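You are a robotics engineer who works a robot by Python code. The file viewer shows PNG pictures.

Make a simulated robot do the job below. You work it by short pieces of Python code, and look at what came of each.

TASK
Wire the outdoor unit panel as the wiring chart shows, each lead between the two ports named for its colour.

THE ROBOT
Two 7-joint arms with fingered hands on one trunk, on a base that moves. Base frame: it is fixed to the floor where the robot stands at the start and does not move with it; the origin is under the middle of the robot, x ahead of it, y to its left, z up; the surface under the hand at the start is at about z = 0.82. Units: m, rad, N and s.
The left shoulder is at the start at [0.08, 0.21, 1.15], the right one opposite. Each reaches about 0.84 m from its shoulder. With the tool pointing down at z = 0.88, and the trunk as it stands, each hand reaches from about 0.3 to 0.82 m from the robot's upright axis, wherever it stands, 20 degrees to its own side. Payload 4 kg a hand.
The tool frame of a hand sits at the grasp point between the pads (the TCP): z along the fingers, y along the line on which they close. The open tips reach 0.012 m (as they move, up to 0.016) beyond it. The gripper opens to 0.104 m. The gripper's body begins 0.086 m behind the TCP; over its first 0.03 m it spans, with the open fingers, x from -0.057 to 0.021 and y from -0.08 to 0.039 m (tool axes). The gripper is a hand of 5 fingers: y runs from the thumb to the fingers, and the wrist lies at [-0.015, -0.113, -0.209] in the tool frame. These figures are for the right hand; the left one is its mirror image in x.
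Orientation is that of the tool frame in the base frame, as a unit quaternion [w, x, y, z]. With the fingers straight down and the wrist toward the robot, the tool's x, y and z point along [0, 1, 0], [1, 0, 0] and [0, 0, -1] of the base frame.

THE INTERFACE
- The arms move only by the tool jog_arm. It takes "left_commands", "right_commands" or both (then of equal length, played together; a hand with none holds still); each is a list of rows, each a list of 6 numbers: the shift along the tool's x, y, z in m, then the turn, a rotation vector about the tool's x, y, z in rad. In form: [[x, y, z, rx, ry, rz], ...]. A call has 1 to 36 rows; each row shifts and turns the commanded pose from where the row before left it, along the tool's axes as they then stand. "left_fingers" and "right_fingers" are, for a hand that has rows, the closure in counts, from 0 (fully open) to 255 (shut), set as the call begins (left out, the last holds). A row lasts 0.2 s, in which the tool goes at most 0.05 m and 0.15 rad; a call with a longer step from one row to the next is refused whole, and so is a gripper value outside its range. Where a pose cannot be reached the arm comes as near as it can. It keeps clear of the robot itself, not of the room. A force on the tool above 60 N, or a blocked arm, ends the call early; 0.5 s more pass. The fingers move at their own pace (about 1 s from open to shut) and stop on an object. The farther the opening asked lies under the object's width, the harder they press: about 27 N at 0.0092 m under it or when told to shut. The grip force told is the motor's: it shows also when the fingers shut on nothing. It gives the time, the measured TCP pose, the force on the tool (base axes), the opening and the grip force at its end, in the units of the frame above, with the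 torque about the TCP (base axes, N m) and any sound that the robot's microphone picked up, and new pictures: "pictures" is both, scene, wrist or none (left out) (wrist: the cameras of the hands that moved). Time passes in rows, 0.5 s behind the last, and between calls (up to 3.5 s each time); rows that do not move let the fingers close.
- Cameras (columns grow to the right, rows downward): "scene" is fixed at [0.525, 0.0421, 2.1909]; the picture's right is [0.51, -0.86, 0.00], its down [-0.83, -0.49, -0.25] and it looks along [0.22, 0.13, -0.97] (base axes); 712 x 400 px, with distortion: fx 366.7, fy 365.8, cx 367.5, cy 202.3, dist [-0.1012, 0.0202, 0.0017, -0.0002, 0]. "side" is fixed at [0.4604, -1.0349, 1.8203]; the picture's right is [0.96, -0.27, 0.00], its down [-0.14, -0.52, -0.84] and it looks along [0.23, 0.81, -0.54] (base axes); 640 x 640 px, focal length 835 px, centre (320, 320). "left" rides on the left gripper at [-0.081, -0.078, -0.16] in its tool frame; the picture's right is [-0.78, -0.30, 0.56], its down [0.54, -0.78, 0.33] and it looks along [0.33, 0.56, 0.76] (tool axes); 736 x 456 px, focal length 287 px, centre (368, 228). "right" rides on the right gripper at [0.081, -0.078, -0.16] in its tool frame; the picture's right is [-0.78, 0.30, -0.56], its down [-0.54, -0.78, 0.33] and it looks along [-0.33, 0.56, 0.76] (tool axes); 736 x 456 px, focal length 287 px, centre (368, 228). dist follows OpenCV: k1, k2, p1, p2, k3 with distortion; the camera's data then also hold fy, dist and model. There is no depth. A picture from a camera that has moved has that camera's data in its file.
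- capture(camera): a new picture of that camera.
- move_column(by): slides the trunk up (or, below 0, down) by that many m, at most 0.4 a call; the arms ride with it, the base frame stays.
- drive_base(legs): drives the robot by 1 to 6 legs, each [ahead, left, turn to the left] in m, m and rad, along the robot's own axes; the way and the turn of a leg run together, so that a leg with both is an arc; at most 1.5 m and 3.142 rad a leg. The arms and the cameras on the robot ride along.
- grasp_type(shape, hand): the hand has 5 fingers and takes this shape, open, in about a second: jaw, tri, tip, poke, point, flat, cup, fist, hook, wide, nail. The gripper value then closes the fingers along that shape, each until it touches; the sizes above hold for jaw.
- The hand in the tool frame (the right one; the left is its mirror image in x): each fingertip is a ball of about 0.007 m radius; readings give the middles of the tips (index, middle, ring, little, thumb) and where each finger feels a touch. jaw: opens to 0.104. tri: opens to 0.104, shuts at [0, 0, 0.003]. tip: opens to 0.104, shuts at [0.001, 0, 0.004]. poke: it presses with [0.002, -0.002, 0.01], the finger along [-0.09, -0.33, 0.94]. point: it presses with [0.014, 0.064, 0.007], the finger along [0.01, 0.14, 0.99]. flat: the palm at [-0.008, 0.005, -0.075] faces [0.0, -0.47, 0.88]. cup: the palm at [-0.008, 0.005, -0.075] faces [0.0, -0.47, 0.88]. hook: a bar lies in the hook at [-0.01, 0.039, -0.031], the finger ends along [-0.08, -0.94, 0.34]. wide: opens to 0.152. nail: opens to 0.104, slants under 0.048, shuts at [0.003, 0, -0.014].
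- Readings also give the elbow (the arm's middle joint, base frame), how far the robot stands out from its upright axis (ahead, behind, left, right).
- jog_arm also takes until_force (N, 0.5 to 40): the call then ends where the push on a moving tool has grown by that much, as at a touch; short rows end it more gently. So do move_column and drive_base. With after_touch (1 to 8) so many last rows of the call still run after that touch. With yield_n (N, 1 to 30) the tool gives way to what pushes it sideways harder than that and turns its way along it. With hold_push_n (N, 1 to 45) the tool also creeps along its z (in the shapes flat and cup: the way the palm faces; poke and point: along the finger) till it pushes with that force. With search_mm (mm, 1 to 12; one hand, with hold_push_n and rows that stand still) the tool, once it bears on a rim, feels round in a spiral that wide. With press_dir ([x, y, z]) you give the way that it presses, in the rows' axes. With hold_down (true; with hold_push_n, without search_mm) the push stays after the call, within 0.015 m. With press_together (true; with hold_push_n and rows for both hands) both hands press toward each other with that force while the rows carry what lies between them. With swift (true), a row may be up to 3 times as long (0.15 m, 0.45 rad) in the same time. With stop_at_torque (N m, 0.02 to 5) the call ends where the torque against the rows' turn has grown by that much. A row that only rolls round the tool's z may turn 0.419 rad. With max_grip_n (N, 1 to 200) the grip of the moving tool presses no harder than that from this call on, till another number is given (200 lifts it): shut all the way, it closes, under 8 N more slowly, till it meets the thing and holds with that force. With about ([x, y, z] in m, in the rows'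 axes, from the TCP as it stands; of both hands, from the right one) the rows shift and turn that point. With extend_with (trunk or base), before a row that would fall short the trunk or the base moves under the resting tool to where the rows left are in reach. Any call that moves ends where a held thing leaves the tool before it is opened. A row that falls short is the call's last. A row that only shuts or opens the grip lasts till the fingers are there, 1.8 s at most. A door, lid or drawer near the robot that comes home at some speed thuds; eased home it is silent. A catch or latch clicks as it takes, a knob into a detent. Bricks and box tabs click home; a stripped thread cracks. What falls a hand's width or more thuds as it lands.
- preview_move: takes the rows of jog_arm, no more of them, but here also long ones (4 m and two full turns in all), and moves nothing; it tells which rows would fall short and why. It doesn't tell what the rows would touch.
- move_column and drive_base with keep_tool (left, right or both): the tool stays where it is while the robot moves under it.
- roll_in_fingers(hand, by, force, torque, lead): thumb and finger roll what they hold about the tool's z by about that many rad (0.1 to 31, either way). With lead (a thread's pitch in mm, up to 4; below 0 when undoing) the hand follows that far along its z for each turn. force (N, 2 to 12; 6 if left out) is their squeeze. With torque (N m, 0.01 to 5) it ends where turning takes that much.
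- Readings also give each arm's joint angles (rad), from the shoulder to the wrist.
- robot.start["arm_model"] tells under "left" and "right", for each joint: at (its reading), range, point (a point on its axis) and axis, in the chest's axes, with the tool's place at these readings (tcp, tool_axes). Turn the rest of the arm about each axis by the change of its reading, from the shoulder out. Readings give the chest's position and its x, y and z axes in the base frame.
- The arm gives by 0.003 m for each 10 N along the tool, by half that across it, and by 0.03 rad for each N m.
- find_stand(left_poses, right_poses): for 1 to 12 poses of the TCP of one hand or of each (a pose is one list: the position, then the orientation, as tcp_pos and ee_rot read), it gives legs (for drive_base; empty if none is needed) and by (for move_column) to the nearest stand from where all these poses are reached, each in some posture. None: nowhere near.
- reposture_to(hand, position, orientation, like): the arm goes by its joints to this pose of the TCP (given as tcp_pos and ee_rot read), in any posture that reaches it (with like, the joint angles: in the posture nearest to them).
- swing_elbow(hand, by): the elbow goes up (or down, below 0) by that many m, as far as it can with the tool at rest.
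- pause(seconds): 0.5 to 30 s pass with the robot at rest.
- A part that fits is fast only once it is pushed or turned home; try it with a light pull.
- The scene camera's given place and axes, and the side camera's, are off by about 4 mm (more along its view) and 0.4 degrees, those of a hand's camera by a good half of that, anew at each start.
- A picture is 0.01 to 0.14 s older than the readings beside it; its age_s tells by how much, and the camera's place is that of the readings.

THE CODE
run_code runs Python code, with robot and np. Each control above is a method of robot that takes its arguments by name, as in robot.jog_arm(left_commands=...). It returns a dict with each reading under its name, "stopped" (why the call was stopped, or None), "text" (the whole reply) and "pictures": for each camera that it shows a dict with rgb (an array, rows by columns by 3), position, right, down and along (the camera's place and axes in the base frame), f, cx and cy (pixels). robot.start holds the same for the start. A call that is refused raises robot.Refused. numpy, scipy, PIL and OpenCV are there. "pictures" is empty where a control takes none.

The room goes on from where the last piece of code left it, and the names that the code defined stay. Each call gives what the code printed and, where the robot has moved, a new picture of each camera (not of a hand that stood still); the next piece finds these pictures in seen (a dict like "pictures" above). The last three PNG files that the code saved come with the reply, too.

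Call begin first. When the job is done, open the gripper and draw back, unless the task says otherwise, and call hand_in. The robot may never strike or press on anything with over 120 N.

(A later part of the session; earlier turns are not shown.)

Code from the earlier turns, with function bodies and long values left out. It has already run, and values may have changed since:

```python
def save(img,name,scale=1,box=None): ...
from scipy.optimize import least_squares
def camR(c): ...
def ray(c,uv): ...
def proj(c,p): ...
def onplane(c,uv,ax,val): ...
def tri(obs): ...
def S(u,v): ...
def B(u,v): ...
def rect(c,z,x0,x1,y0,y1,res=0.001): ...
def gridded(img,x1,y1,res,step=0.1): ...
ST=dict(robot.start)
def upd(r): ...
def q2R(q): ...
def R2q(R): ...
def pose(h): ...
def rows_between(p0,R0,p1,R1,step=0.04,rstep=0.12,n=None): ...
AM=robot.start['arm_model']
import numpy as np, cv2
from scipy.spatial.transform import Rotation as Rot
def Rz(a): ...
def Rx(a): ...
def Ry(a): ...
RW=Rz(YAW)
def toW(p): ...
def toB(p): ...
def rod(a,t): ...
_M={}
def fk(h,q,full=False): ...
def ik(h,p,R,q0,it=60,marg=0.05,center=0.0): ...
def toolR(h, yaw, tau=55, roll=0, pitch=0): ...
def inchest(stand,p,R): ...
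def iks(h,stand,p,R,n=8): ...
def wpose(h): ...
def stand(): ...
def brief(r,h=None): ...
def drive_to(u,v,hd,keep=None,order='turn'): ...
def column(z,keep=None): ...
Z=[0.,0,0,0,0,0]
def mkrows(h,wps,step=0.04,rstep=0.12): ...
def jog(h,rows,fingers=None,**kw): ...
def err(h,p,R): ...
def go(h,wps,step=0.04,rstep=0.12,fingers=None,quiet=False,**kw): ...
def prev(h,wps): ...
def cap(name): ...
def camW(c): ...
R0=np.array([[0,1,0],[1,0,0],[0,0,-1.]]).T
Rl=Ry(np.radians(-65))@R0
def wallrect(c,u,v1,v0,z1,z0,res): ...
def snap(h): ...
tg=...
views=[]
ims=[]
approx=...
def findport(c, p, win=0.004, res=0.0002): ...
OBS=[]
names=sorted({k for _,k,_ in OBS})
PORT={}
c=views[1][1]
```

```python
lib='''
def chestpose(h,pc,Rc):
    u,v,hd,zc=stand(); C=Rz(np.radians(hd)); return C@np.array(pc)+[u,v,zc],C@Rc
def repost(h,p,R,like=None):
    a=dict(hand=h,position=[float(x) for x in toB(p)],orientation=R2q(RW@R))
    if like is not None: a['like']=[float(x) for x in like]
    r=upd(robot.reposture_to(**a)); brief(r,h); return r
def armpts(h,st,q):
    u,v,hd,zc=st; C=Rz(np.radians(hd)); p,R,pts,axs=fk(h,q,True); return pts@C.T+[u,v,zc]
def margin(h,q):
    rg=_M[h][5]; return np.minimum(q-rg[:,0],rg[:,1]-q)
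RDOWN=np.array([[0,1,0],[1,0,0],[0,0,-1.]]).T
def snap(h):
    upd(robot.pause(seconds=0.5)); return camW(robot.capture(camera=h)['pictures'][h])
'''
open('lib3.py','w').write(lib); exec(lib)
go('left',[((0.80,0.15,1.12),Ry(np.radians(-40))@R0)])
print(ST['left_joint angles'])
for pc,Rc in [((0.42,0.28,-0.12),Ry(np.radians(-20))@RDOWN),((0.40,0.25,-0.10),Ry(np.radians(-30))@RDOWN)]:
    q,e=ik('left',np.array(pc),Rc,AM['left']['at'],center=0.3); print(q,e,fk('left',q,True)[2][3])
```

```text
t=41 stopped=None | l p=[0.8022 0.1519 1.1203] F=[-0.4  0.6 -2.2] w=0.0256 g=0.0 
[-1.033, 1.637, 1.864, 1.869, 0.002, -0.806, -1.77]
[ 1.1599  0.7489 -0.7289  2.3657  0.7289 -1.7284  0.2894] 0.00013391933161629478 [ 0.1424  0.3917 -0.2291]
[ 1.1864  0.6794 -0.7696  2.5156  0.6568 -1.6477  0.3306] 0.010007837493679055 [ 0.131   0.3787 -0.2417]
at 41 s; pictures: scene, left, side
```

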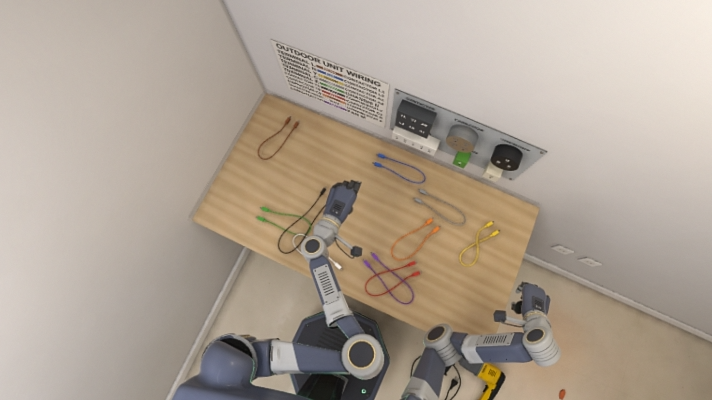

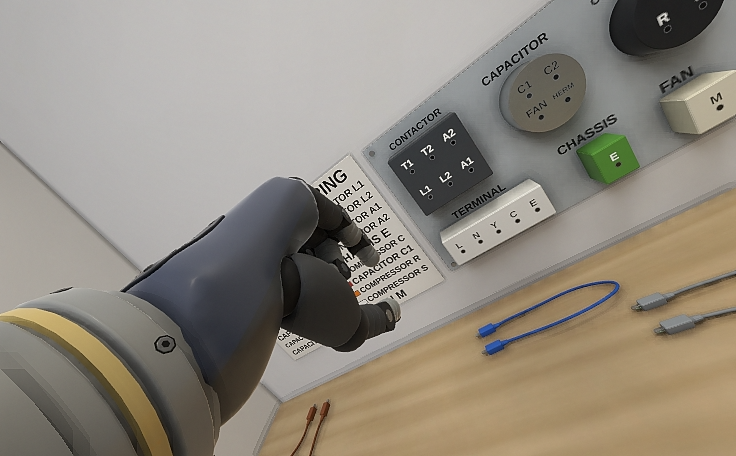

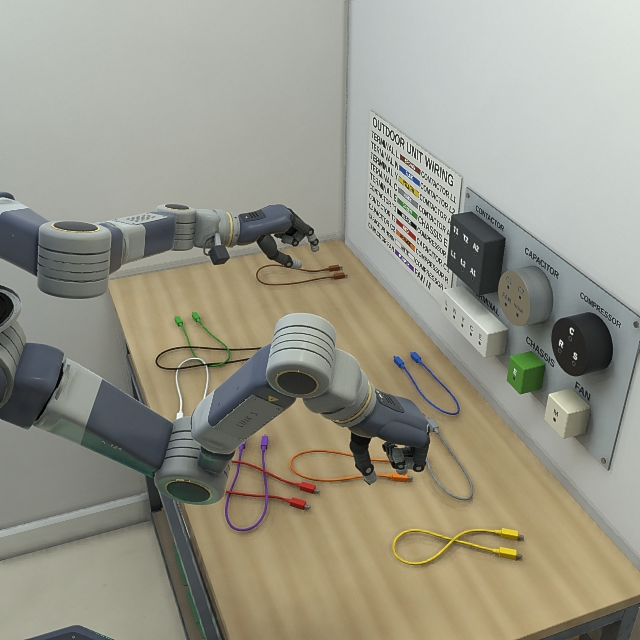

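```python
c=camW(seen['left']); views.append(('left',c,wpose('left')))
PARK={'left':(np.array([0.44,0.25,-0.13]),Ry(np.radians(-10))@RDOWN),'right':(np.array([0.44,-0.25,-0.13]),Ry(np.radians(-10))@RDOWN)}
q,e=ik('left',*PARK['left'],AM['left']['at'],center=0.3); print(q,e)
p,R=chestpose('left',*PARK['left'])
r=repost('left',p,R,like=q); print(r['left_joint angles'],r['stands out'])
st=(0.19,0.0,60,1.27)
for st in [(0.19,0.0,60,1.27),(0.19,0.0,70,1.2),(0.19,0.05,60,1.2)]:
  print(st)
  for p,ro in [((1.075,0.13,0.958),60),((1.075,0.122,1.07),60),((1.075,0.122,1.12),0),((1.075,0.0,0.958),60),((1.075,-0.115,0.958),45),((1.075,-0.235,0.958),45),((1.075,-0.255,1.08),0)]:
    s=iks('right',st,p,toolR('right',0,55,ro),6)
    s.sort(key=lambda q:-margin('right',q).min())
    print(p,ro,len(s),(s[0].round(2),armpts('right',st,s[0])[3].round(2)) if s else '')
```

```text
[ 1.2278  1.2483 -1.107   2.2259  0.9586 -1.5596  0.7442] 9.111414967462932e-05
t=46 stopped=None | l p=[0.623  0.2549 1.1404] F=[0.7 1.2 0.3] w=0.0256 g=0.2 
[1.232, 1.234, -1.073, 2.238, 0.97, -1.585, 0.726] [0.566, 0.27, 0.557, 0.465]
(0.19, 0.0, 60, 1.27)
(1.075, 0.13, 0.958) 60 4 (array([ 0.58,  1.16,  1.11,  0.66, -0.6 , -1.08,  1.82]), array([0.65, 0.1 , 1.14]))
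(1.075, 0.122, 1.07) 60 4 (array([ 0.53,  1.4 ,  1.26,  0.8 , -0.84, -1.27,  1.77]), array([0.66, 0.12, 1.21]))
(1.075, 0.122, 1.12) 0 0 
(1.075, 0.0, 0.958) 60 6 (array([ 0.79,  1.2 ,  1.27,  0.7 , -0.63, -1.17,  1.51]), array([0.67, 0.05, 1.16]))
(1.075, -0.115, 0.958) 45 5 (array([ 0.96,  1.18,  1.05,  0.66, -0.67, -1.15,  1.45]), array([0.68, 0.  , 1.15]))
(1.075, -0.235, 0.958) 45 6 (array([ 1.36,  1.29,  0.9 ,  0.25, -0.57, -1.06,  1.38]), array([ 0.69, -0.11,  1.18]))
(1.075, -0.255, 1.08) 0 4 (array([ 0.95,  1.26,  0.85,  0.76, -1.22, -1.02,  1.39]), array([0.69, 0.  , 1.17]))
(0.19, 0.0, 70, 1.2)
(1.075, 0.13, 0.958) 60 1 (array([ 0.84,  1.15,  0.8 ,  0.82, -0.37, -1.34,  1.85]), array([0.66, 0.11, 1.07]))
(1.075, 0.122, 1.07) 60 3 (array([ 0.73,  1.67,  1.57,  0.84,  1.93,  1.28, -1.5 ]), array([0.67, 0.16, 1.23]))
(1.075, 0.122, 1.12) 0 4 (array([ 0.73,  1.55,  0.43,  0.36, -1.26, -1.54,  2.  ]), array([0.67, 0.15, 1.18]))
(1.075, 0.0, 0.958) 60 2 (array([ 1.07,  1.2 ,  0.91,  0.79, -0.38, -1.4 ,  1.59]), array([0.68, 0.06, 1.08]))
(1.075, -0.115, 0.958) 45 4 (array([ 1.17,  1.38,  1.28,  0.69, -0.91, -1.24,  1.33]), array([0.71, 0.04, 1.14]))
(1.075, -0.235, 0.958) 45 0 
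(1.075, -0.255, 1.08) 0 4 (array([ 1.21,  1.42,  0.9 ,  0.71, -1.27, -1.06,  1.27]), array([0.71, 0.02, 1.14]))
(0.19, 0.05, 60, 1.2)
(1.075, 0.13, 0.958) 60 6 (array([ 0.62,  1.27,  1.14,  0.81, -0.64, -1.27,  1.71]), array([0.66, 0.15, 1.1 ]))
(1.075, 0.122, 1.07) 60 5 (array([ 0.59,  1.6 ,  1.4 ,  0.82, -1.04, -1.36,  1.67]), array([0.67, 0.16, 1.21]))
(1.075, 0.122, 1.12) 0 2 (array([ 0.57,  1.54,  0.43,  0.37, -1.25, -1.53,  1.98]), array([0.67, 0.16, 1.17]))
(1.075, 0.0, 0.958) 60 3 (array([ 0.88,  1.28,  1.13,  0.75, -0.57, -1.36,  1.5 ]), array([0.69, 0.08, 1.11]))
(1.075, -0.115, 0.958) 45 5 (array([ 1.05,  1.35,  1.15,  0.64, -0.81, -1.25,  1.36]), array([0.7 , 0.03, 1.13]))
(1.075, -0.235, 0.958) 45 0 
(1.075, -0.255, 1.08) 0 3 (array([ 1.07,  1.44,  0.9 ,  0.66, -1.27, -1.05,  1.28]), array([0.71, 0.02, 1.15]))
at 46 s; pictures: scene, left, side
```

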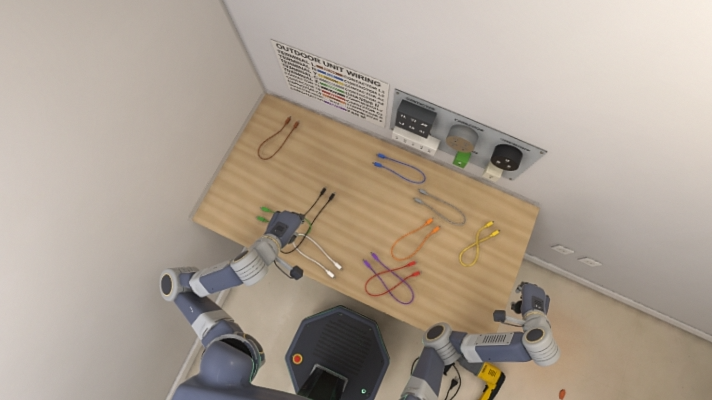

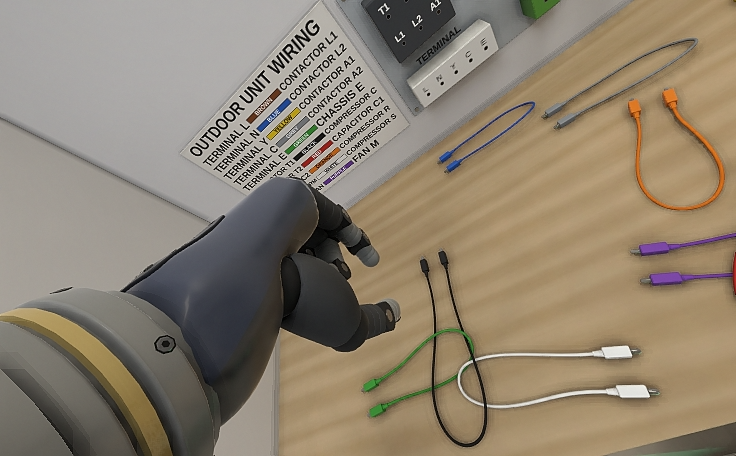

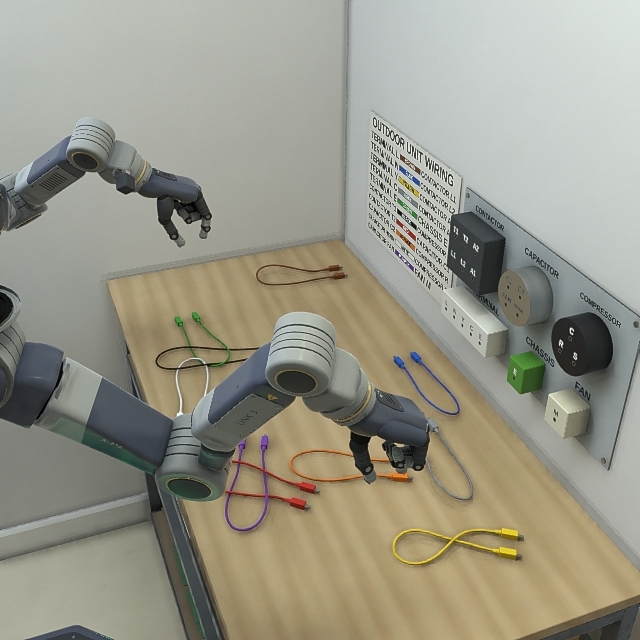

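```python
QP=np.array([0,0.15,0,2.3,0,0.5,0.])
def park(h):
    pc,Rc=fk(h,QP); p,R=chestpose(h,pc,Rc); r=repost(h,p,R,like=QP); print(r[h+'_joint angles'],r['stands out']); return r
r=park('left')
go('right',[((0.72,-0.32,1.14),None)])
r=drive_to(0.185,0.0,50); print(r['stands out'],wpose('right'),r['right_joint angles'])
```

```text
Traceback (most recent call last):
  File "code12", line 5, in <module>
    r=park('left')
  File "code12", line 4, in park
    pc,Rc=fk(h,QP); p,R=chestpose(h,pc,Rc); r=repost(h,p,R,like=QP); print(r[h+'_joint angles'],r['stands out']); return r
                                              ~~~~~~^^^^^^^^^^^^^^^
Refused: it found no way there; nothing moved
at 46 s; pictures: scene, side
```

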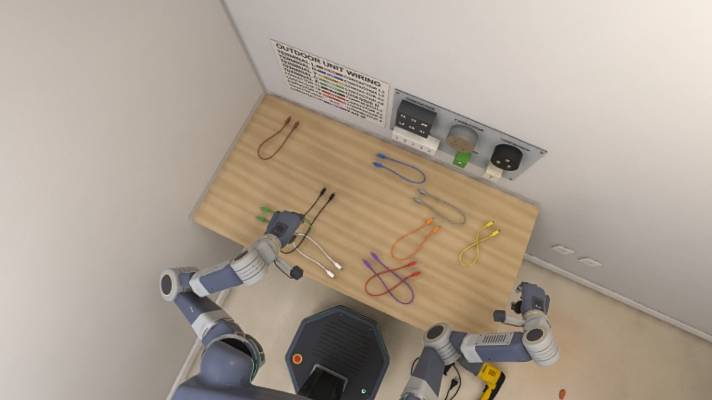

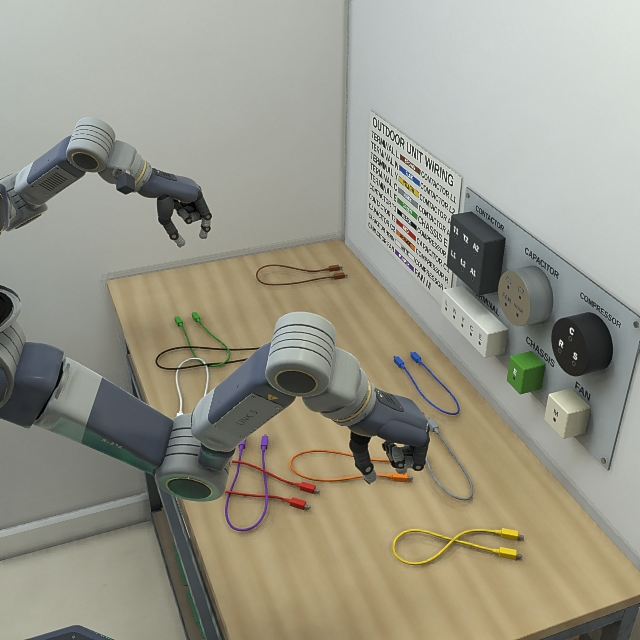

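```python
def jgo(h,qt,n=3):
    q0=np.array(ST[h+'_joint angles'])
    for i in range(1,n+1):
        q=q0+(np.array(qt)-q0)*i/n; p,R=chestpose(h,*fk(h,q))
        try: r=repost(h,p,R,like=q); print('   q',r[h+'_joint angles'])
        except robot.Refused as e: print('refused at',i,q.round(2),p,e); return None
    return r
q0=np.array(ST['left_joint angles'])
for t in np.linspace(0,1,6): print(fk('left',q0+(QP-q0)*t)[0])
r=jgo('left',QP,3); print(ST['stands out'])
```

```text
[ 0.4355  0.2523 -0.1256]
[ 0.4919  0.1506 -0.006 ]
[0.4852 0.1218 0.1119]
[0.4525 0.1506 0.1785]
[0.4099 0.1875 0.1893]
[0.3569 0.1938 0.1698]
t=49 stopped=None | l p=[0.6747 0.1266 1.3455] F=[-0.5 -0.3  0.2] w=0.0256 g=0.1 
   q [1.347, 1.813, -1.368, 2.272, -0.14, -0.55, 2.114]
refused at 2 [ 0.41  0.51 -0.36  2.28  0.32 -0.2   0.24] [0.6217 0.1669 1.4553] it found no way there; nothing moved
[0.566, 0.27, 0.57, 0.465]
at 49 s; pictures: scene, left, side
```

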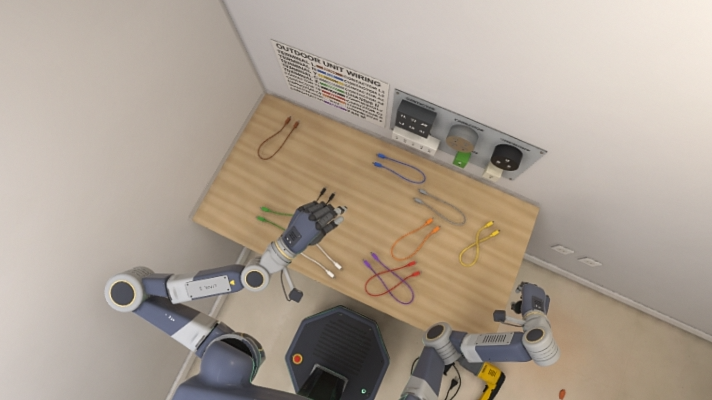

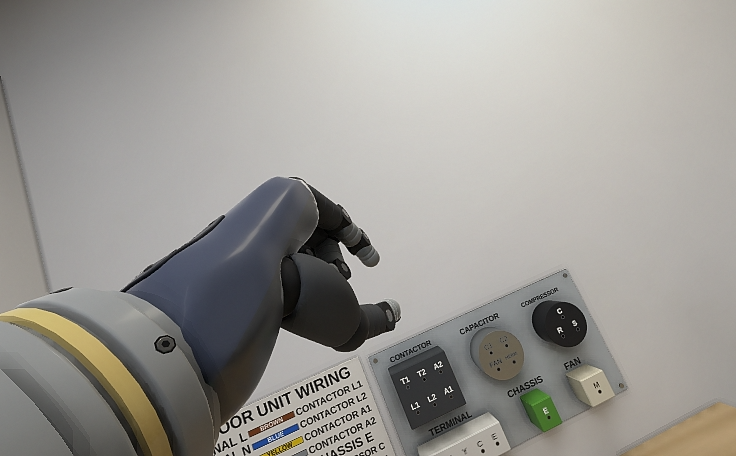

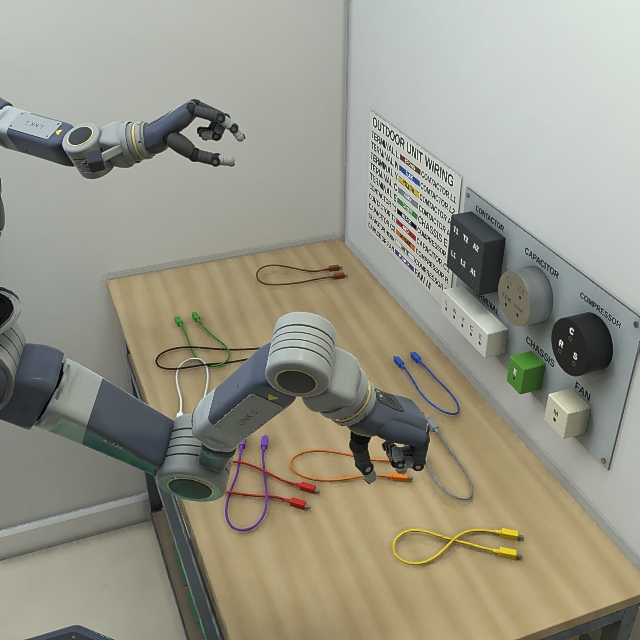

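```python
print(toW(ST['left_elbow']))
r=upd(robot.swing_elbow(hand='left',by=-0.3)); brief(r,'left'); print(toW(ST['left_elbow']),r['left_joint angles'],r['stands out'])
p,R=chestpose('left',*fk('left',QP)); print(prev('left',[(p,R)])['text'])
```

```text
[0.3073 0.5026 1.3345]
t=52 stopped=None | l p=[0.6745 0.1262 1.3453] F=[ 0.5 -0.1  0.3] w=0.0256 g=0.1 
[0.4171 0.3257 1.0382] [0.581, 0.759, -0.443, 2.279, 0.665, -1.038, 0.29] [0.566, 0.27, 0.387, 0.466]
every row is in reach
left fingertips at the last pose, as now bent (base frame): [[0.506, 0.248, 1.459], [0.484, 0.255, 1.407], [0.479, 0.271, 1.399], [0.473, 0.281, 1.393], [0.533, 0.251, 1.428]]
at 51 s; pictures: scene, side
```

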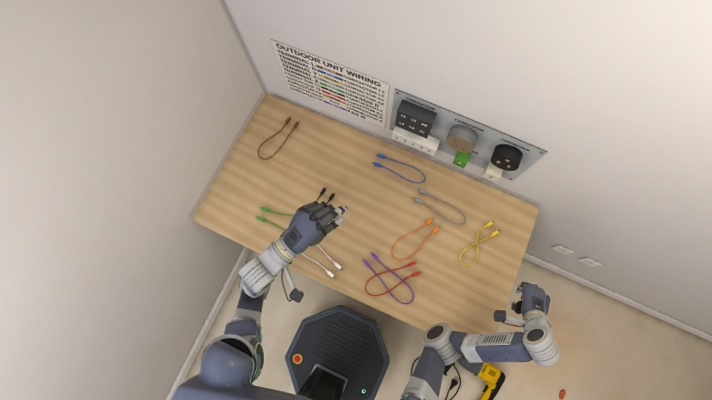

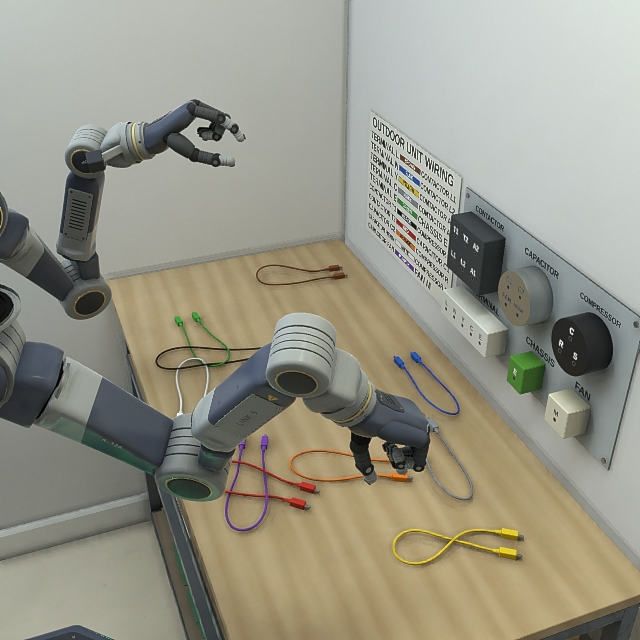

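```python
r=go('left',[(p,R)]); print(r['left_joint angles'],r['stands out'])
go('right',[((0.72,-0.32,1.16),None)])
r=drive_to(0.185,0.0,50); print(r['stands out'],wpose('right'),r['right_joint angles'],toW(ST['right_elbow']))
```

```text
t=54 stopped=None | l p=[0.5374 0.1973 1.4418] F=[ 1.  -0.9  0.2] w=0.0256 g=0.0 
[0.941, 0.26, -1.007, 2.316, 0.44, 0.545, -0.384] [0.566, 0.27, 0.329, 0.465]
t=55 stopped=None | r p=[ 0.7174 -0.3189  1.1615] F=[ 0.7 -0.3  1. ] w=0.0260 g=0.0 
stand [ 0.183 -0.001 49.761  1.27 ] None
[0.581, 0.27, 0.328, 0.387] (array([0.7756, 0.1999, 1.1606]), array([[-0.7632,  0.6461, -0.0026],
       [ 0.6461,  0.7632, -0.0011],
       [ 0.0013, -0.0025, -1.    ]])) [-0.099, 1.143, 0.609, 1.656, -0.367, -2.018, -0.644] [0.539  0.1517 1.1313]
at 58 s; pictures: scene, right, left, side
```

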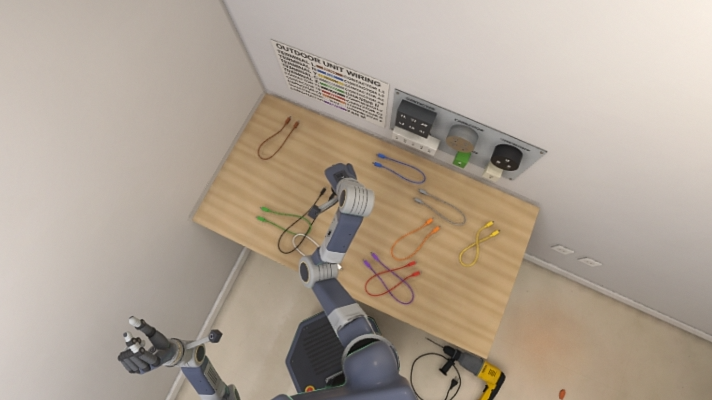

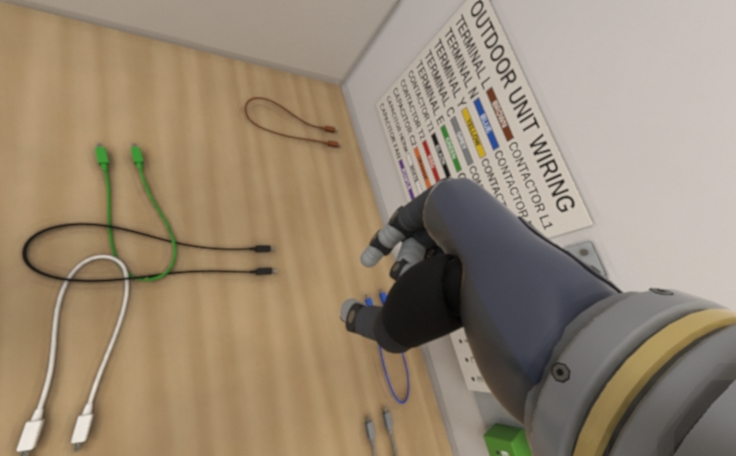

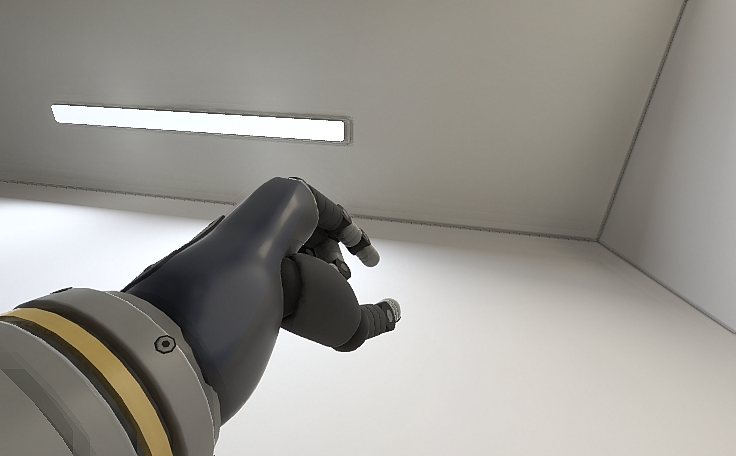

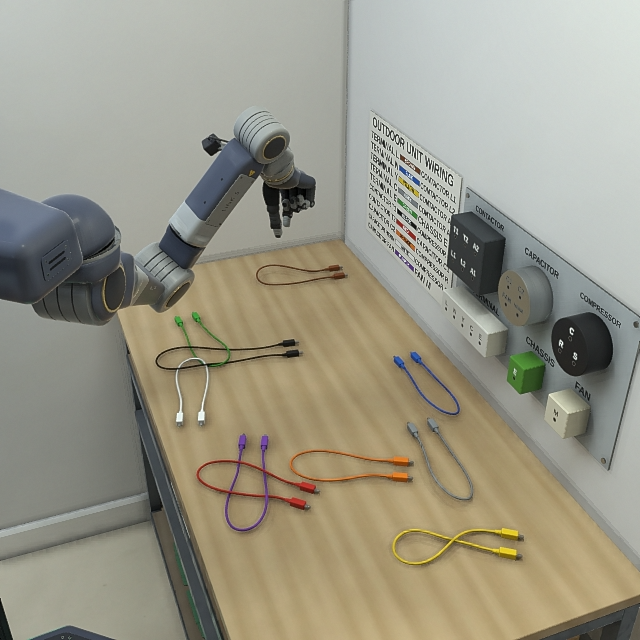

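```python
lib='''
ZT=0.82
# hand spheres (right hand, tool frame)
HS=np.array([[0,0.02,0.003,0.008],[0,-0.02,0.003,0.008],[0.004,0.033,-0.04,0.011],[0.01,0.03,-0.08,0.015],[0,-0.04,-0.04,0.014],[0,-0.045,-0.08,0.022],
[-0.01,0.022,-0.045,0.011],[-0.028,0.02,-0.05,0.011],[-0.043,0.015,-0.055,0.011],[-0.036,-0.008,-0.06,0.008],[-0.045,0.022,-0.09,0.014],[-0.04,-0.03,-0.11,0.02],
[-0.015,-0.03,-0.12,0.042],[-0.015,-0.07,-0.155,0.048],[-0.015,-0.113,-0.209,0.062],[0.081,-0.078,-0.16,0.025]])
def handpts(h,p,R):
    S=HS.copy()
    if h=='left': S[:,0]*=-1
    return S[:,:3]@R.T+p,S[:,3]
def clear(h,p,R):
    P,r=handpts(h,np.array(p),R)
    inpan=(P[:,1]-r<0.16)&(P[:,1]+r>-0.29)&(P[:,2]-r<1.16)&(P[:,2]+r>0.93)
    return dict(table=round(float((P[:,2]-r-ZT).min()),3),wall=round(float((np.where(inpan,1.092,1.14)-P[:,0]-r).min()),3),side=round(float((0.72-P[:,1]-r).min()),3))
def pathclear(h,wps):
    p,R=wpose(h); m=dict(table=9,wall=9,side=9)
    for p1,R1 in wps:
        p1=p if p1 is None else np.array(p1,float); R1=R if R1 is None else R1
        rv=Rot.from_matrix(R.T@R1).as_rotvec()
        for t in np.linspace(0.1,1,10):
            c=clear(h,p+(p1-p)*t,R@Rot.from_rotvec(rv*t).as_matrix())
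            for k in m: m[k]=min(m[k],c[k])
        p,R=p1,R1
    return m
def sgo(h,wps,minc=0.015,**kw):
    m=pathclear(h,wps)
    if min(m.values())<minc: raise Exception('clearance %s'%m)
    t=prev(h,wps)['text']
    if not t.startswith('every row'): raise Exception(t.split(chr(10))[0])
    r=go(h,wps,**kw)
    e=toW(ST[h+'_elbow'])
    if e[2]<0.95 and e[0]>0.4: print('LOW ELBOW',e)
    if r['stopped']: raise Exception('stopped: '+str(r['stopped']))
    return r
'''
open('lib4.py','w').write(lib); exec(lib)
tg=[((0.94,0.06,1.05),15,0),((0.95,0.02,1.05),15,45),((0.96,0.0,1.05),20,90),((0.96,-0.15,1.05),20,90),((0.96,-0.15,1.02),20,45),((0.95,-0.12,1.02),20,0),((0.95,-0.05,1.0),55,60),((0.98,0.08,1.0),55,60)]
ims=[]
for p,ta,ro in tg:
    try: sgo('right',[(p,toolR('right',0,ta,ro))])
    except Exception as e: print(p,e); continue
    print('   ',ST['right_joint angles'],toW(ST['right_elbow']))
    c=snap('right'); views.append(('right',c,wpose('right')))
    ims.append(wallrect(c,1.0925,0.2,-0.32,1.18,0.92,0.001))
if len(ims)%2: ims.append(ims[-1]*0)
save(np.vstack([np.hstack(ims[i:i+2]) for i in range(0,len(ims)-1,2)]),'a.png')
```

```text
t=63 stopped=None | r p=[0.9389 0.0608 1.0511] F=[0.3 0.1 0.3] w=0.0261 g=0.1 
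    [-0.305, 1.545, 2.243, 1.295, -0.728, 0.695, 0.646] [0.4965 0.2073 1.2744]
t=65 stopped=None | r p=[0.9503 0.0196 1.0504] F=[-0.3 -1.   0.6] w=0.0261 g=0.0 
    [-0.201, 1.721, 2.155, 1.588, -0.555, -0.07, 0.939] [0.5239 0.1936 1.3258]
t=67 stopped=None | r p=[ 0.9613 -0.0008  1.0501] F=[0.5 0.4 0.2] w=0.0261 g=0.1 
    [0.157, 1.784, 2.201, 1.655, -0.593, -0.908, 1.222] [0.6091 0.1262 1.3467]
t=69 stopped=None | r p=[ 0.9594 -0.1513  1.0478] F=[1.  0.1 0.1] w=0.0260 g=0.1 
    [0.545, 1.691, 2.103, 1.564, -0.7, -1.225, 1.162] [0.6735 0.0338 1.3174]
t=72 stopped=None | r p=[ 0.9612 -0.1494  1.0226] F=[ 0.6 -0.4 -0.2] w=0.0260 g=0.1 
    [0.169, 1.457, 1.927, 1.623, -0.506, -0.67, 0.871] [0.6124 0.1333 1.245 ]
t=74 stopped=None | r p=[ 0.9487 -0.1178  1.0202] F=[-0.2  0.   0.3] w=0.0260 g=0.1 
    [-0.161, 1.211, 1.922, 1.532, -0.588, 0.082, 0.752] [0.5292 0.1769 1.1703]
t=77 stopped=None | r p=[ 0.9493 -0.0518  0.9989] F=[-0.1  0.2 -0.3] w=0.0260 g=0.1 
    [0.428, 1.744, 2.136, 1.393, -1.23, -1.03, 0.887] [0.6534 0.0657 1.3304]
t=78 stopped=None | r p=[0.9791 0.0811 0.9994] F=[ 0.5 -0.6 -0.3] w=0.0261 g=0.2 
    [0.19, 1.728, 2.161, 1.255, -1.312, -0.833, 1.239] [0.6168 0.1226 1.3269]
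at 79 s; pictures: scene, right, side, a.png
```

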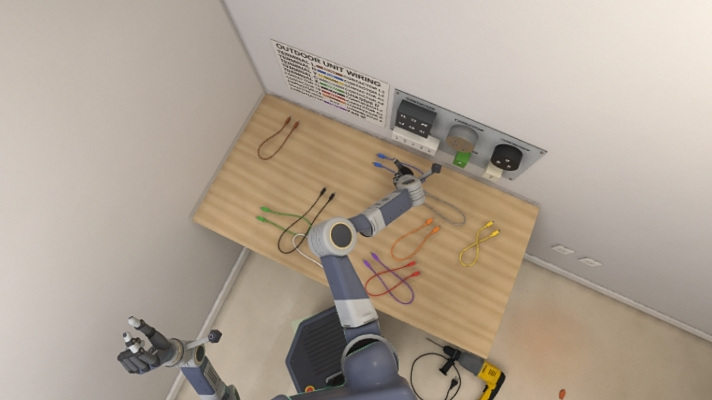

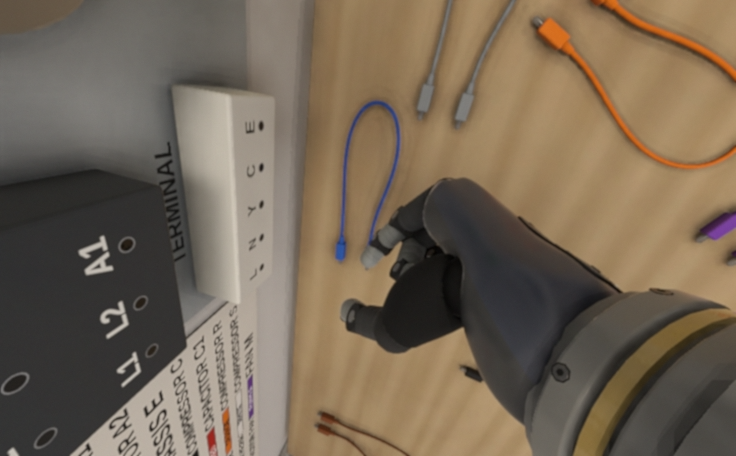

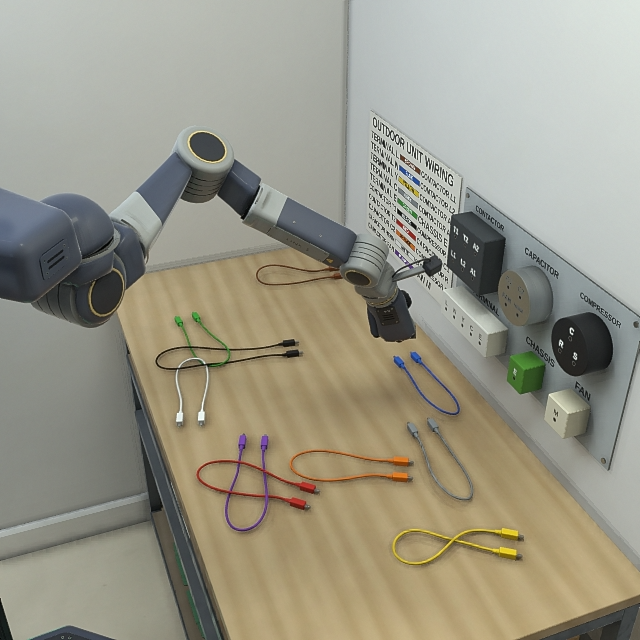

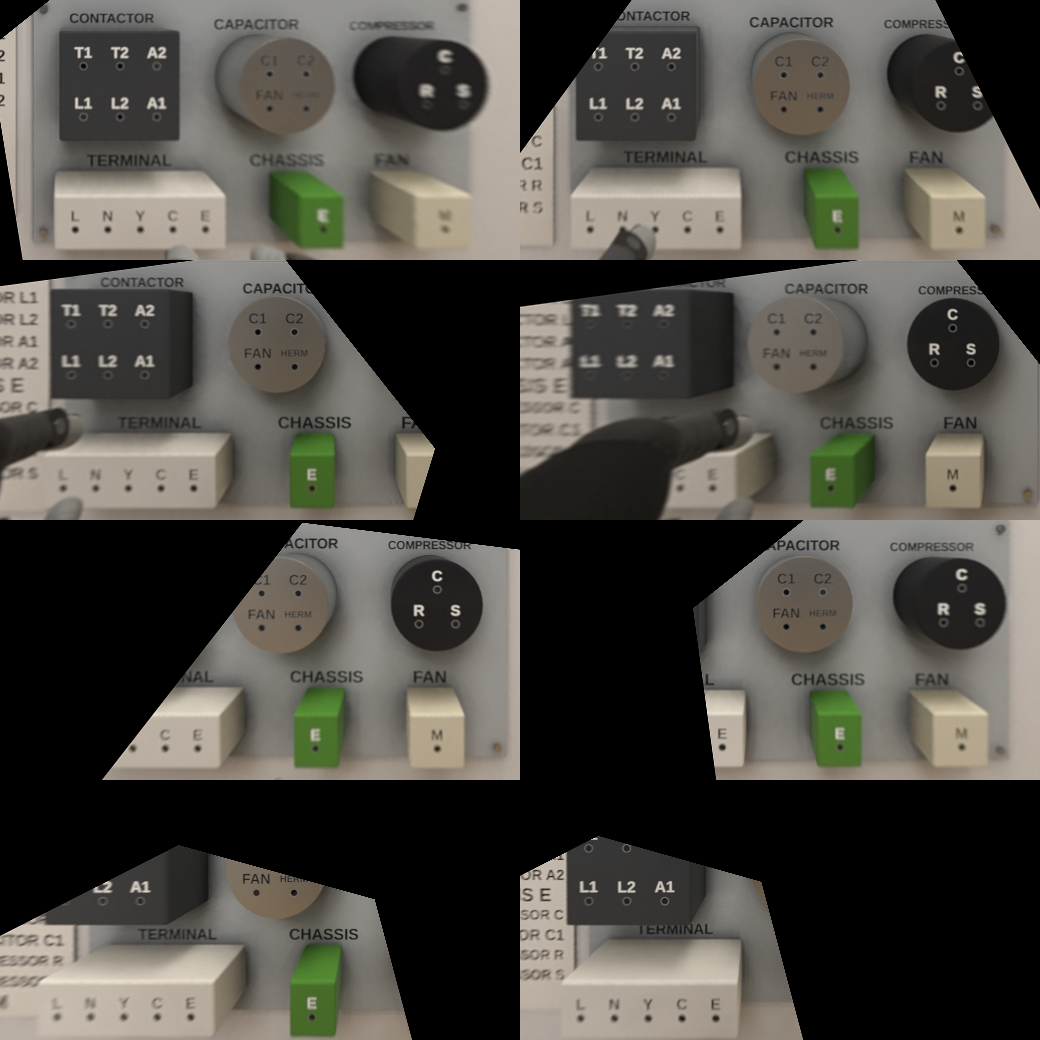

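```python
ap2=[{'T1':(83,66),'T2':(120,66),'A2':(157,66),'L1':(83,117),'L2':(120,117),'A1':(156,117),'L':(75,229),'N':(108,229),'Y':(140,229),'C':(173,229),'E':(205,229),'C1':(270,74),'C2':(306,74),'FAN':(270,109),'HERM':(306,109),'chE':(323,229)},
{'T1':(78,66),'T2':(115,66),'A2':(151,66),'L1':(78,117),'L2':(114,117),'A1':(151,117),'L':(70,229),'C':(167,229),'E':(200,230),'C1':(264,75),'C2':(300,75),'FAN':(264,109),'HERM':(300,109),'chE':(317,230),'M':(439,230),'cC':(439,71),'cR':(421,106)},
{'T1':(71,64),'T2':(108,64),'A2':(145,64),'L1':(71,115),'L2':(108,115),'A1':(145,115),'L':(63,228),'N':(96,228),'Y':(128,228),'C':(161,228),'E':(194,228),'C1':(258,72),'C2':(295,72),'FAN':(258,107),'HERM':(295,107),'chE':(312,228)},
{'E':(193,228),'C1':(257,72),'C2':(293,72),'FAN':(257,107),'HERM':(293,107),'chE':(311,228),'M':(433,228),'cC':(433,68),'cR':(415,103),'cS':(451,103)},
{'C':(165,228),'E':(198,228),'C1':(262,73),'C2':(298,73),'FAN':(262,108),'HERM':(298,108),'chE':(315,228),'M':(437,229),'cC':(437,69),'cR':(419,104),'cS':(456,104)},
{'E':(202,227),'C1':(266,72),'C2':(303,72),'FAN':(266,107),'HERM':(303,107),'chE':(320,227),'M':(442,227),'cC':(442,68),'cR':(424,103),'cS':(460,103)},
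{'L':(57,237),'N':(90,237),'Y':(124,237),'C':(157,237),'E':(191,237),'L2':(103,121),'A1':(140,121),'FAN':(256,113),'HERM':(294,113),'chE':(312,237)},
{'L':(60,238),'N':(94,238),'Y':(128,238),'C':(162,238),'E':(196,238),'T1':(68,68),'T2':(107,68),'L1':(69,121),'L2':(107,121),'A1':(145,121)}]
ri=[i for i,v in enumerate(views) if v[0]=='right']
for i,ap in zip(ri,ap2):
    c=views[i][1]
    for k,(a,b) in ap.items():
        q,mx=findport(c,(1.0925,0.2-a*0.001,1.18-b*0.001),0.0015)
        OBS.append((i,k,proj(c,q)))
# extra left view (index 6)
c=views[6][1]
for k in names:
    uv=proj(c,PORT[k])
    if 5<uv[0]<730 and 5<uv[1]<450:
        q,mx=findport(c,PORT[k],0.004); OBS.append((6,k,proj(c,q)))
# nominal mounts
MNT={}
for h in ['left','right']:
    ts=[];Rs=[]
    for hh,c,(p,R) in views:
        if hh==h: ts.append(R.T@(c['position']-p)); Rs.append(R.T@camR(c).T)
    print(h,np.mean(ts,0),np.std(ts,0)); MNT[h]=(np.mean(ts,0),Rot.from_matrix(np.array(Rs)).mean().as_matrix())
def adj(c,dt,dr,dp=np.zeros(3),dq=np.zeros(3),df=0):
    R=camR(c); d=dict(c); R2=Rot.from_rotvec(dr).as_matrix()@R@Rot.from_rotvec(dq).as_matrix()
    d['position']=c['position']+R.T@dt+dp; d['right'],d['down'],d['along']=R2; d['f']=c['f']*(1+df); return d
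nv=len(views)
def unpack(x):
    Pp={k:x[3*i:3*i+3] for i,k in enumerate(names)}; o=3*len(names)
    he={'left':x[o:o+6],'right':x[o+6:o+12]}; so=x[o+12:o+15]; pv=x[o+15:].reshape(nv,6); return Pp,he,so,pv
def res(x):
    Pp,he,so,pv=unpack(x); cs=[]
    for i,(h,c,_) in enumerate(views):
        cs.append(adj(c,he[h][:3],he[h][3:],pv[i,:3]+(so if h=='right' else 0),pv[i,3:]))
    r=[(proj(cs[i],Pp[k])-uv)/0.3 for i,k,uv in OBS]
    return np.r_[np.concatenate(r),(pv[:,:3]/0.0006).ravel(),(pv[:,3:]/0.002).ravel(),he['left'][:3]/0.003,he['right'][:3]/0.003,he['left'][3:]/0.005,he['right'][3:]/0.005,so/0.003]
x0=np.r_[np.concatenate([PORT[k] for k in names]),np.zeros(15+6*nv)]
s=least_squares(res,x0,loss='soft_l1',x_scale=0.001); Pp,he,so,pv=unpack(s.x)
print('rms px',np.sqrt(np.mean(s.fun[:2*len(OBS)]**2))*0.3); print(he,so); print(pv*1000)
for k in names: print(k,Pp[k])
```

```text
left [-0.0796 -0.0779 -0.1596] [0.0008 0.0008 0.0009]
right [ 0.0805 -0.0777 -0.1598] [0.0009 0.0007 0.0008]
rms px 0.06551979342706395
{'left': array([-0.0007,  0.001 , -0.0038,  0.0008,  0.0022,  0.0051]), 'right': array([-0.0009, -0.0009, -0.0057,  0.0011, -0.0013,  0.0021])} [ 0.0016  0.0015 -0.0009]
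[[ 0.1377 -0.3747 -0.2352  0.0101 -0.3404  1.2885]
 [ 0.1256  0.0228 -0.1347 -2.8189 -0.664  -0.4084]
 [-0.352   0.0044 -0.6423  1.0676 -1.5382 -0.0379]
 [-0.2844 -0.2383  1.0519  0.3414  1.7039  0.1777]
 [-0.0397  0.2462  0.14    0.2747  0.8455 -0.979 ]
 [ 0.6621 -0.1891  0.0637  0.1556  0.4979  1.0039]
 [-0.1632  0.5629  0.1022  0.2043 -0.1861 -1.6599]
 [ 0.1675  0.0891  0.5448 -0.3591  1.0505 -0.302 ]
 [-0.7198  0.1505  0.4051  1.0254  0.0275 -0.1672]
 [ 0.2329 -0.4703 -0.2084 -0.2886 -0.3121  0.7859]
 [ 0.2726  0.1847 -0.1999 -0.5398 -0.0474 -0.1001]
 [-0.447   0.2908 -0.7632  0.9726 -0.918  -0.4251]
 [-0.0309 -0.4351 -0.6254 -0.1762 -2.1318  0.6539]
 [ 0.125   0.0983  0.9652 -0.2944  0.4811 -0.2238]
 [ 0.1626  0.0072  0.0097 -0.5786  0.277   0.3858]]
A1 [1.087  0.0498 1.0685]
A2 [1.087  0.0499 1.1185]
C [1.087  0.0337 0.957 ]
C1 [ 1.0871 -0.0615  1.1105]
C2 [ 1.0872 -0.0976  1.1106]
E [1.0871 0.0016 0.9571]
FAN [ 1.0872 -0.0615  1.0764]
HERM [ 1.0873 -0.0976  1.0765]
L [1.087 0.13  0.957]
L1 [1.0869 0.1221 1.0684]
L2 [1.087  0.0859 1.0685]
M [ 1.0875 -0.2351  0.9572]
N [1.087  0.0979 0.957 ]
T1 [1.0868 0.122  1.1186]
T2 [1.0868 0.086  1.1185]
Y [1.087  0.0658 0.957 ]
cC [ 1.0875 -0.2349  1.1145]
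cR [ 1.0876 -0.217   1.0805]
cS [ 1.0876 -0.253   1.0805]
chE [ 1.0873 -0.1147  0.9571]
at 79 s; pictures: none, as the robot has not moved
```

```python
PORT={k:np.array(v) for k,v in Pp.items()}; HE={k:np.array(v) for k,v in he.items()}
import pickle; pickle.dump((PORT,HE,MNT),open('cal.pkl','wb'))
lib='''
def cal(h,c): return adj(c,HE[h][:3],HE[h][3:])
def look(h): return cal(h,snap(h))
def toolcam(h,img):
    # calibrated camera in the tool frame
    t=np.array([0.0806 if h=='right' else -0.0806,-0.078,-0.16]); R=MNT[h][1].T
    c=dict(position=t,right=R[0],down=R[1],along=R[2],f=287.4,cx=368.,cy=228.,rgb=img); return cal(h,c)
'''
open('lib5.py','w').write(lib); exec(lib)
pm,Rm=chestpose('right',np.array([0.55,-0.25,0.0]),Ry(np.radians(-60))@RDOWN)
print(pm)
sgo('right',[((0.85,0.08,1.12),None),(pm,Rm)]); print(ST['right_joint angles'],toW(ST['right_elbow']))
r=upd(robot.swing_elbow(hand='right',by=-0.4)); print(ST['right_joint angles'],toW(ST['right_elbow']))
p,R=chestpose('right',*fk('right',QP)); sgo('right',[(p,R)]); print(ST['right_joint angles'],toW(ST['right_elbow']),ST['stands out'])
```

```text
[0.7288 0.2572 1.2705]
t=86 stopped=None | r p=[0.7293 0.2557 1.2721] F=[ 0.3 -0.2 -0.7] w=0.0261 g=0.1 
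[-0.506, 0.716, 0.862, 2.206, 0.274, -1.164, -0.618] [0.4169 0.1109 1.0357]
[-0.007, 0.525, 0.279, 2.206, 0.288, -1.072, -0.253] [0.4778 0.0296 1.0001]
t=91 stopped=None | r p=[0.5626 0.1444 1.4384] F=[-0.   0.6 -0.2] w=0.0261 g=0.1 
[1.019, 0.26, -1.103, 2.32, 0.476, 0.564, -0.433] [ 0.4596 -0.1053  0.9802] [0.385, 0.27, 0.33, 0.333]
at 91 s; pictures: scene, right, side
```

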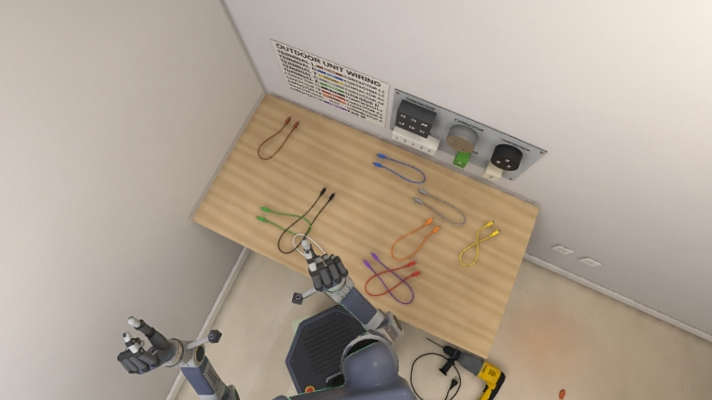

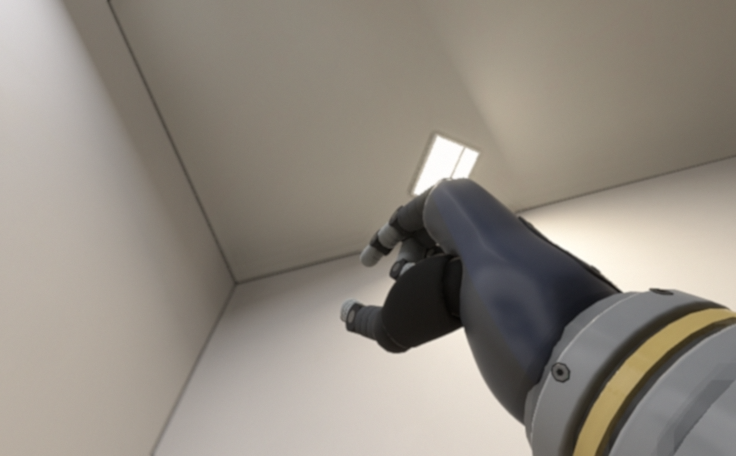

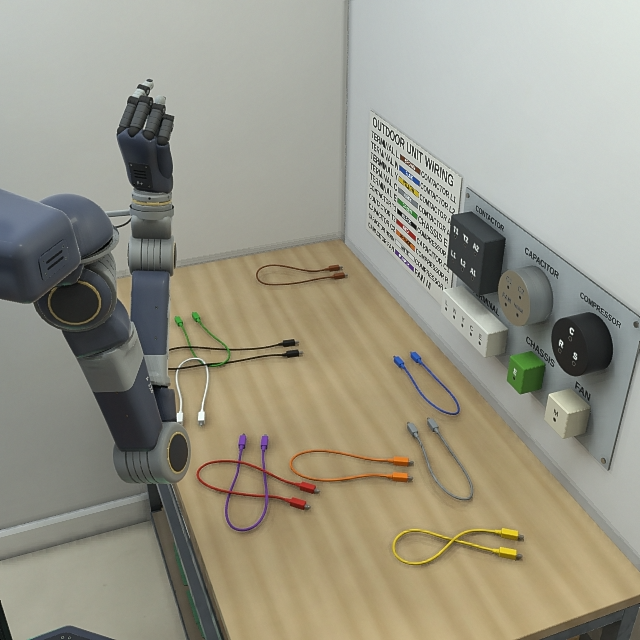

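```python
r=drive_to(0.185,0.22,-50)
pm,Rm=chestpose('left',np.array([0.55,0.25,0.0]),Ry(np.radians(-60))@RDOWN)
sgo('left',[(pm,Rm)]); print(ST['left_joint angles'],toW(ST['left_elbow']))
sgo('left',[((0.85,0.35,1.08),toolR('left',0,55))]); print(ST['left_joint angles'],toW(ST['left_elbow']))
sgo('left',[((0.96,0.53,0.92),toolR('left',0,55))]); print(ST['left_joint angles'],toW(ST['left_elbow']))
bv=[look('left')]
def toprect(c,z,u0,u1,v0,v1,res,step=0.01):
    img=rect(c,z,u0,u1,v0,v1,res).copy(); H,W=img.shape[:2]
    for x in np.arange(np.floor(u1/step)*step,u0,-step):
        r=int(round((u1-x)/res)); cv2.line(img,(0,r),(8,r),(255,0,0),1); cv2.putText(img,'%.2f'%x,(9,r+4),0,0.35,(255,0,0),1)
    for y in np.arange(np.floor(v1/step)*step,v0,-step):
        r=int(round((v1-y)/res)); cv2.line(img,(r,0),(r,8),(255,0,0),1); cv2.putText(img,'%.2f'%y,(r-14,20),0,0.35,(255,0,0),1)
    return img
save(toprect(bv[0],0.83,0.98,1.08,0.51,0.63,0.0002),'a.png')
```

```text
stand [  0.185   0.221 -49.704   1.27 ] None
t=100 stopped=None | l p=[ 0.7307 -0.036   1.27  ] F=[-0.1  1.   0.2] w=0.0256 g=0.0 
[0.635, 0.541, -0.457, 2.208, 0.244, -0.967, 0.124] [0.5345 0.272  1.0048]
t=104 stopped=None | l p=[0.8501 0.3522 1.0822] F=[ 0.4 -0.2 -0.3] w=0.0256 g=0.0 
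[0.62, 0.562, 0.089, 1.869, -0.808, -1.819, 1.478] [0.5385 0.2595 1.0048]
t=106 stopped=None | l p=[0.9605 0.5289 0.9212] F=[-0.3  0.8  0.3] w=0.0256 g=0.0 
[0.983, 0.618, 0.269, 1.138, -0.653, -1.018, 1.527] [0.5564 0.3076 1.0146]
at 107 s; pictures: scene, right, left, side, a.png
```

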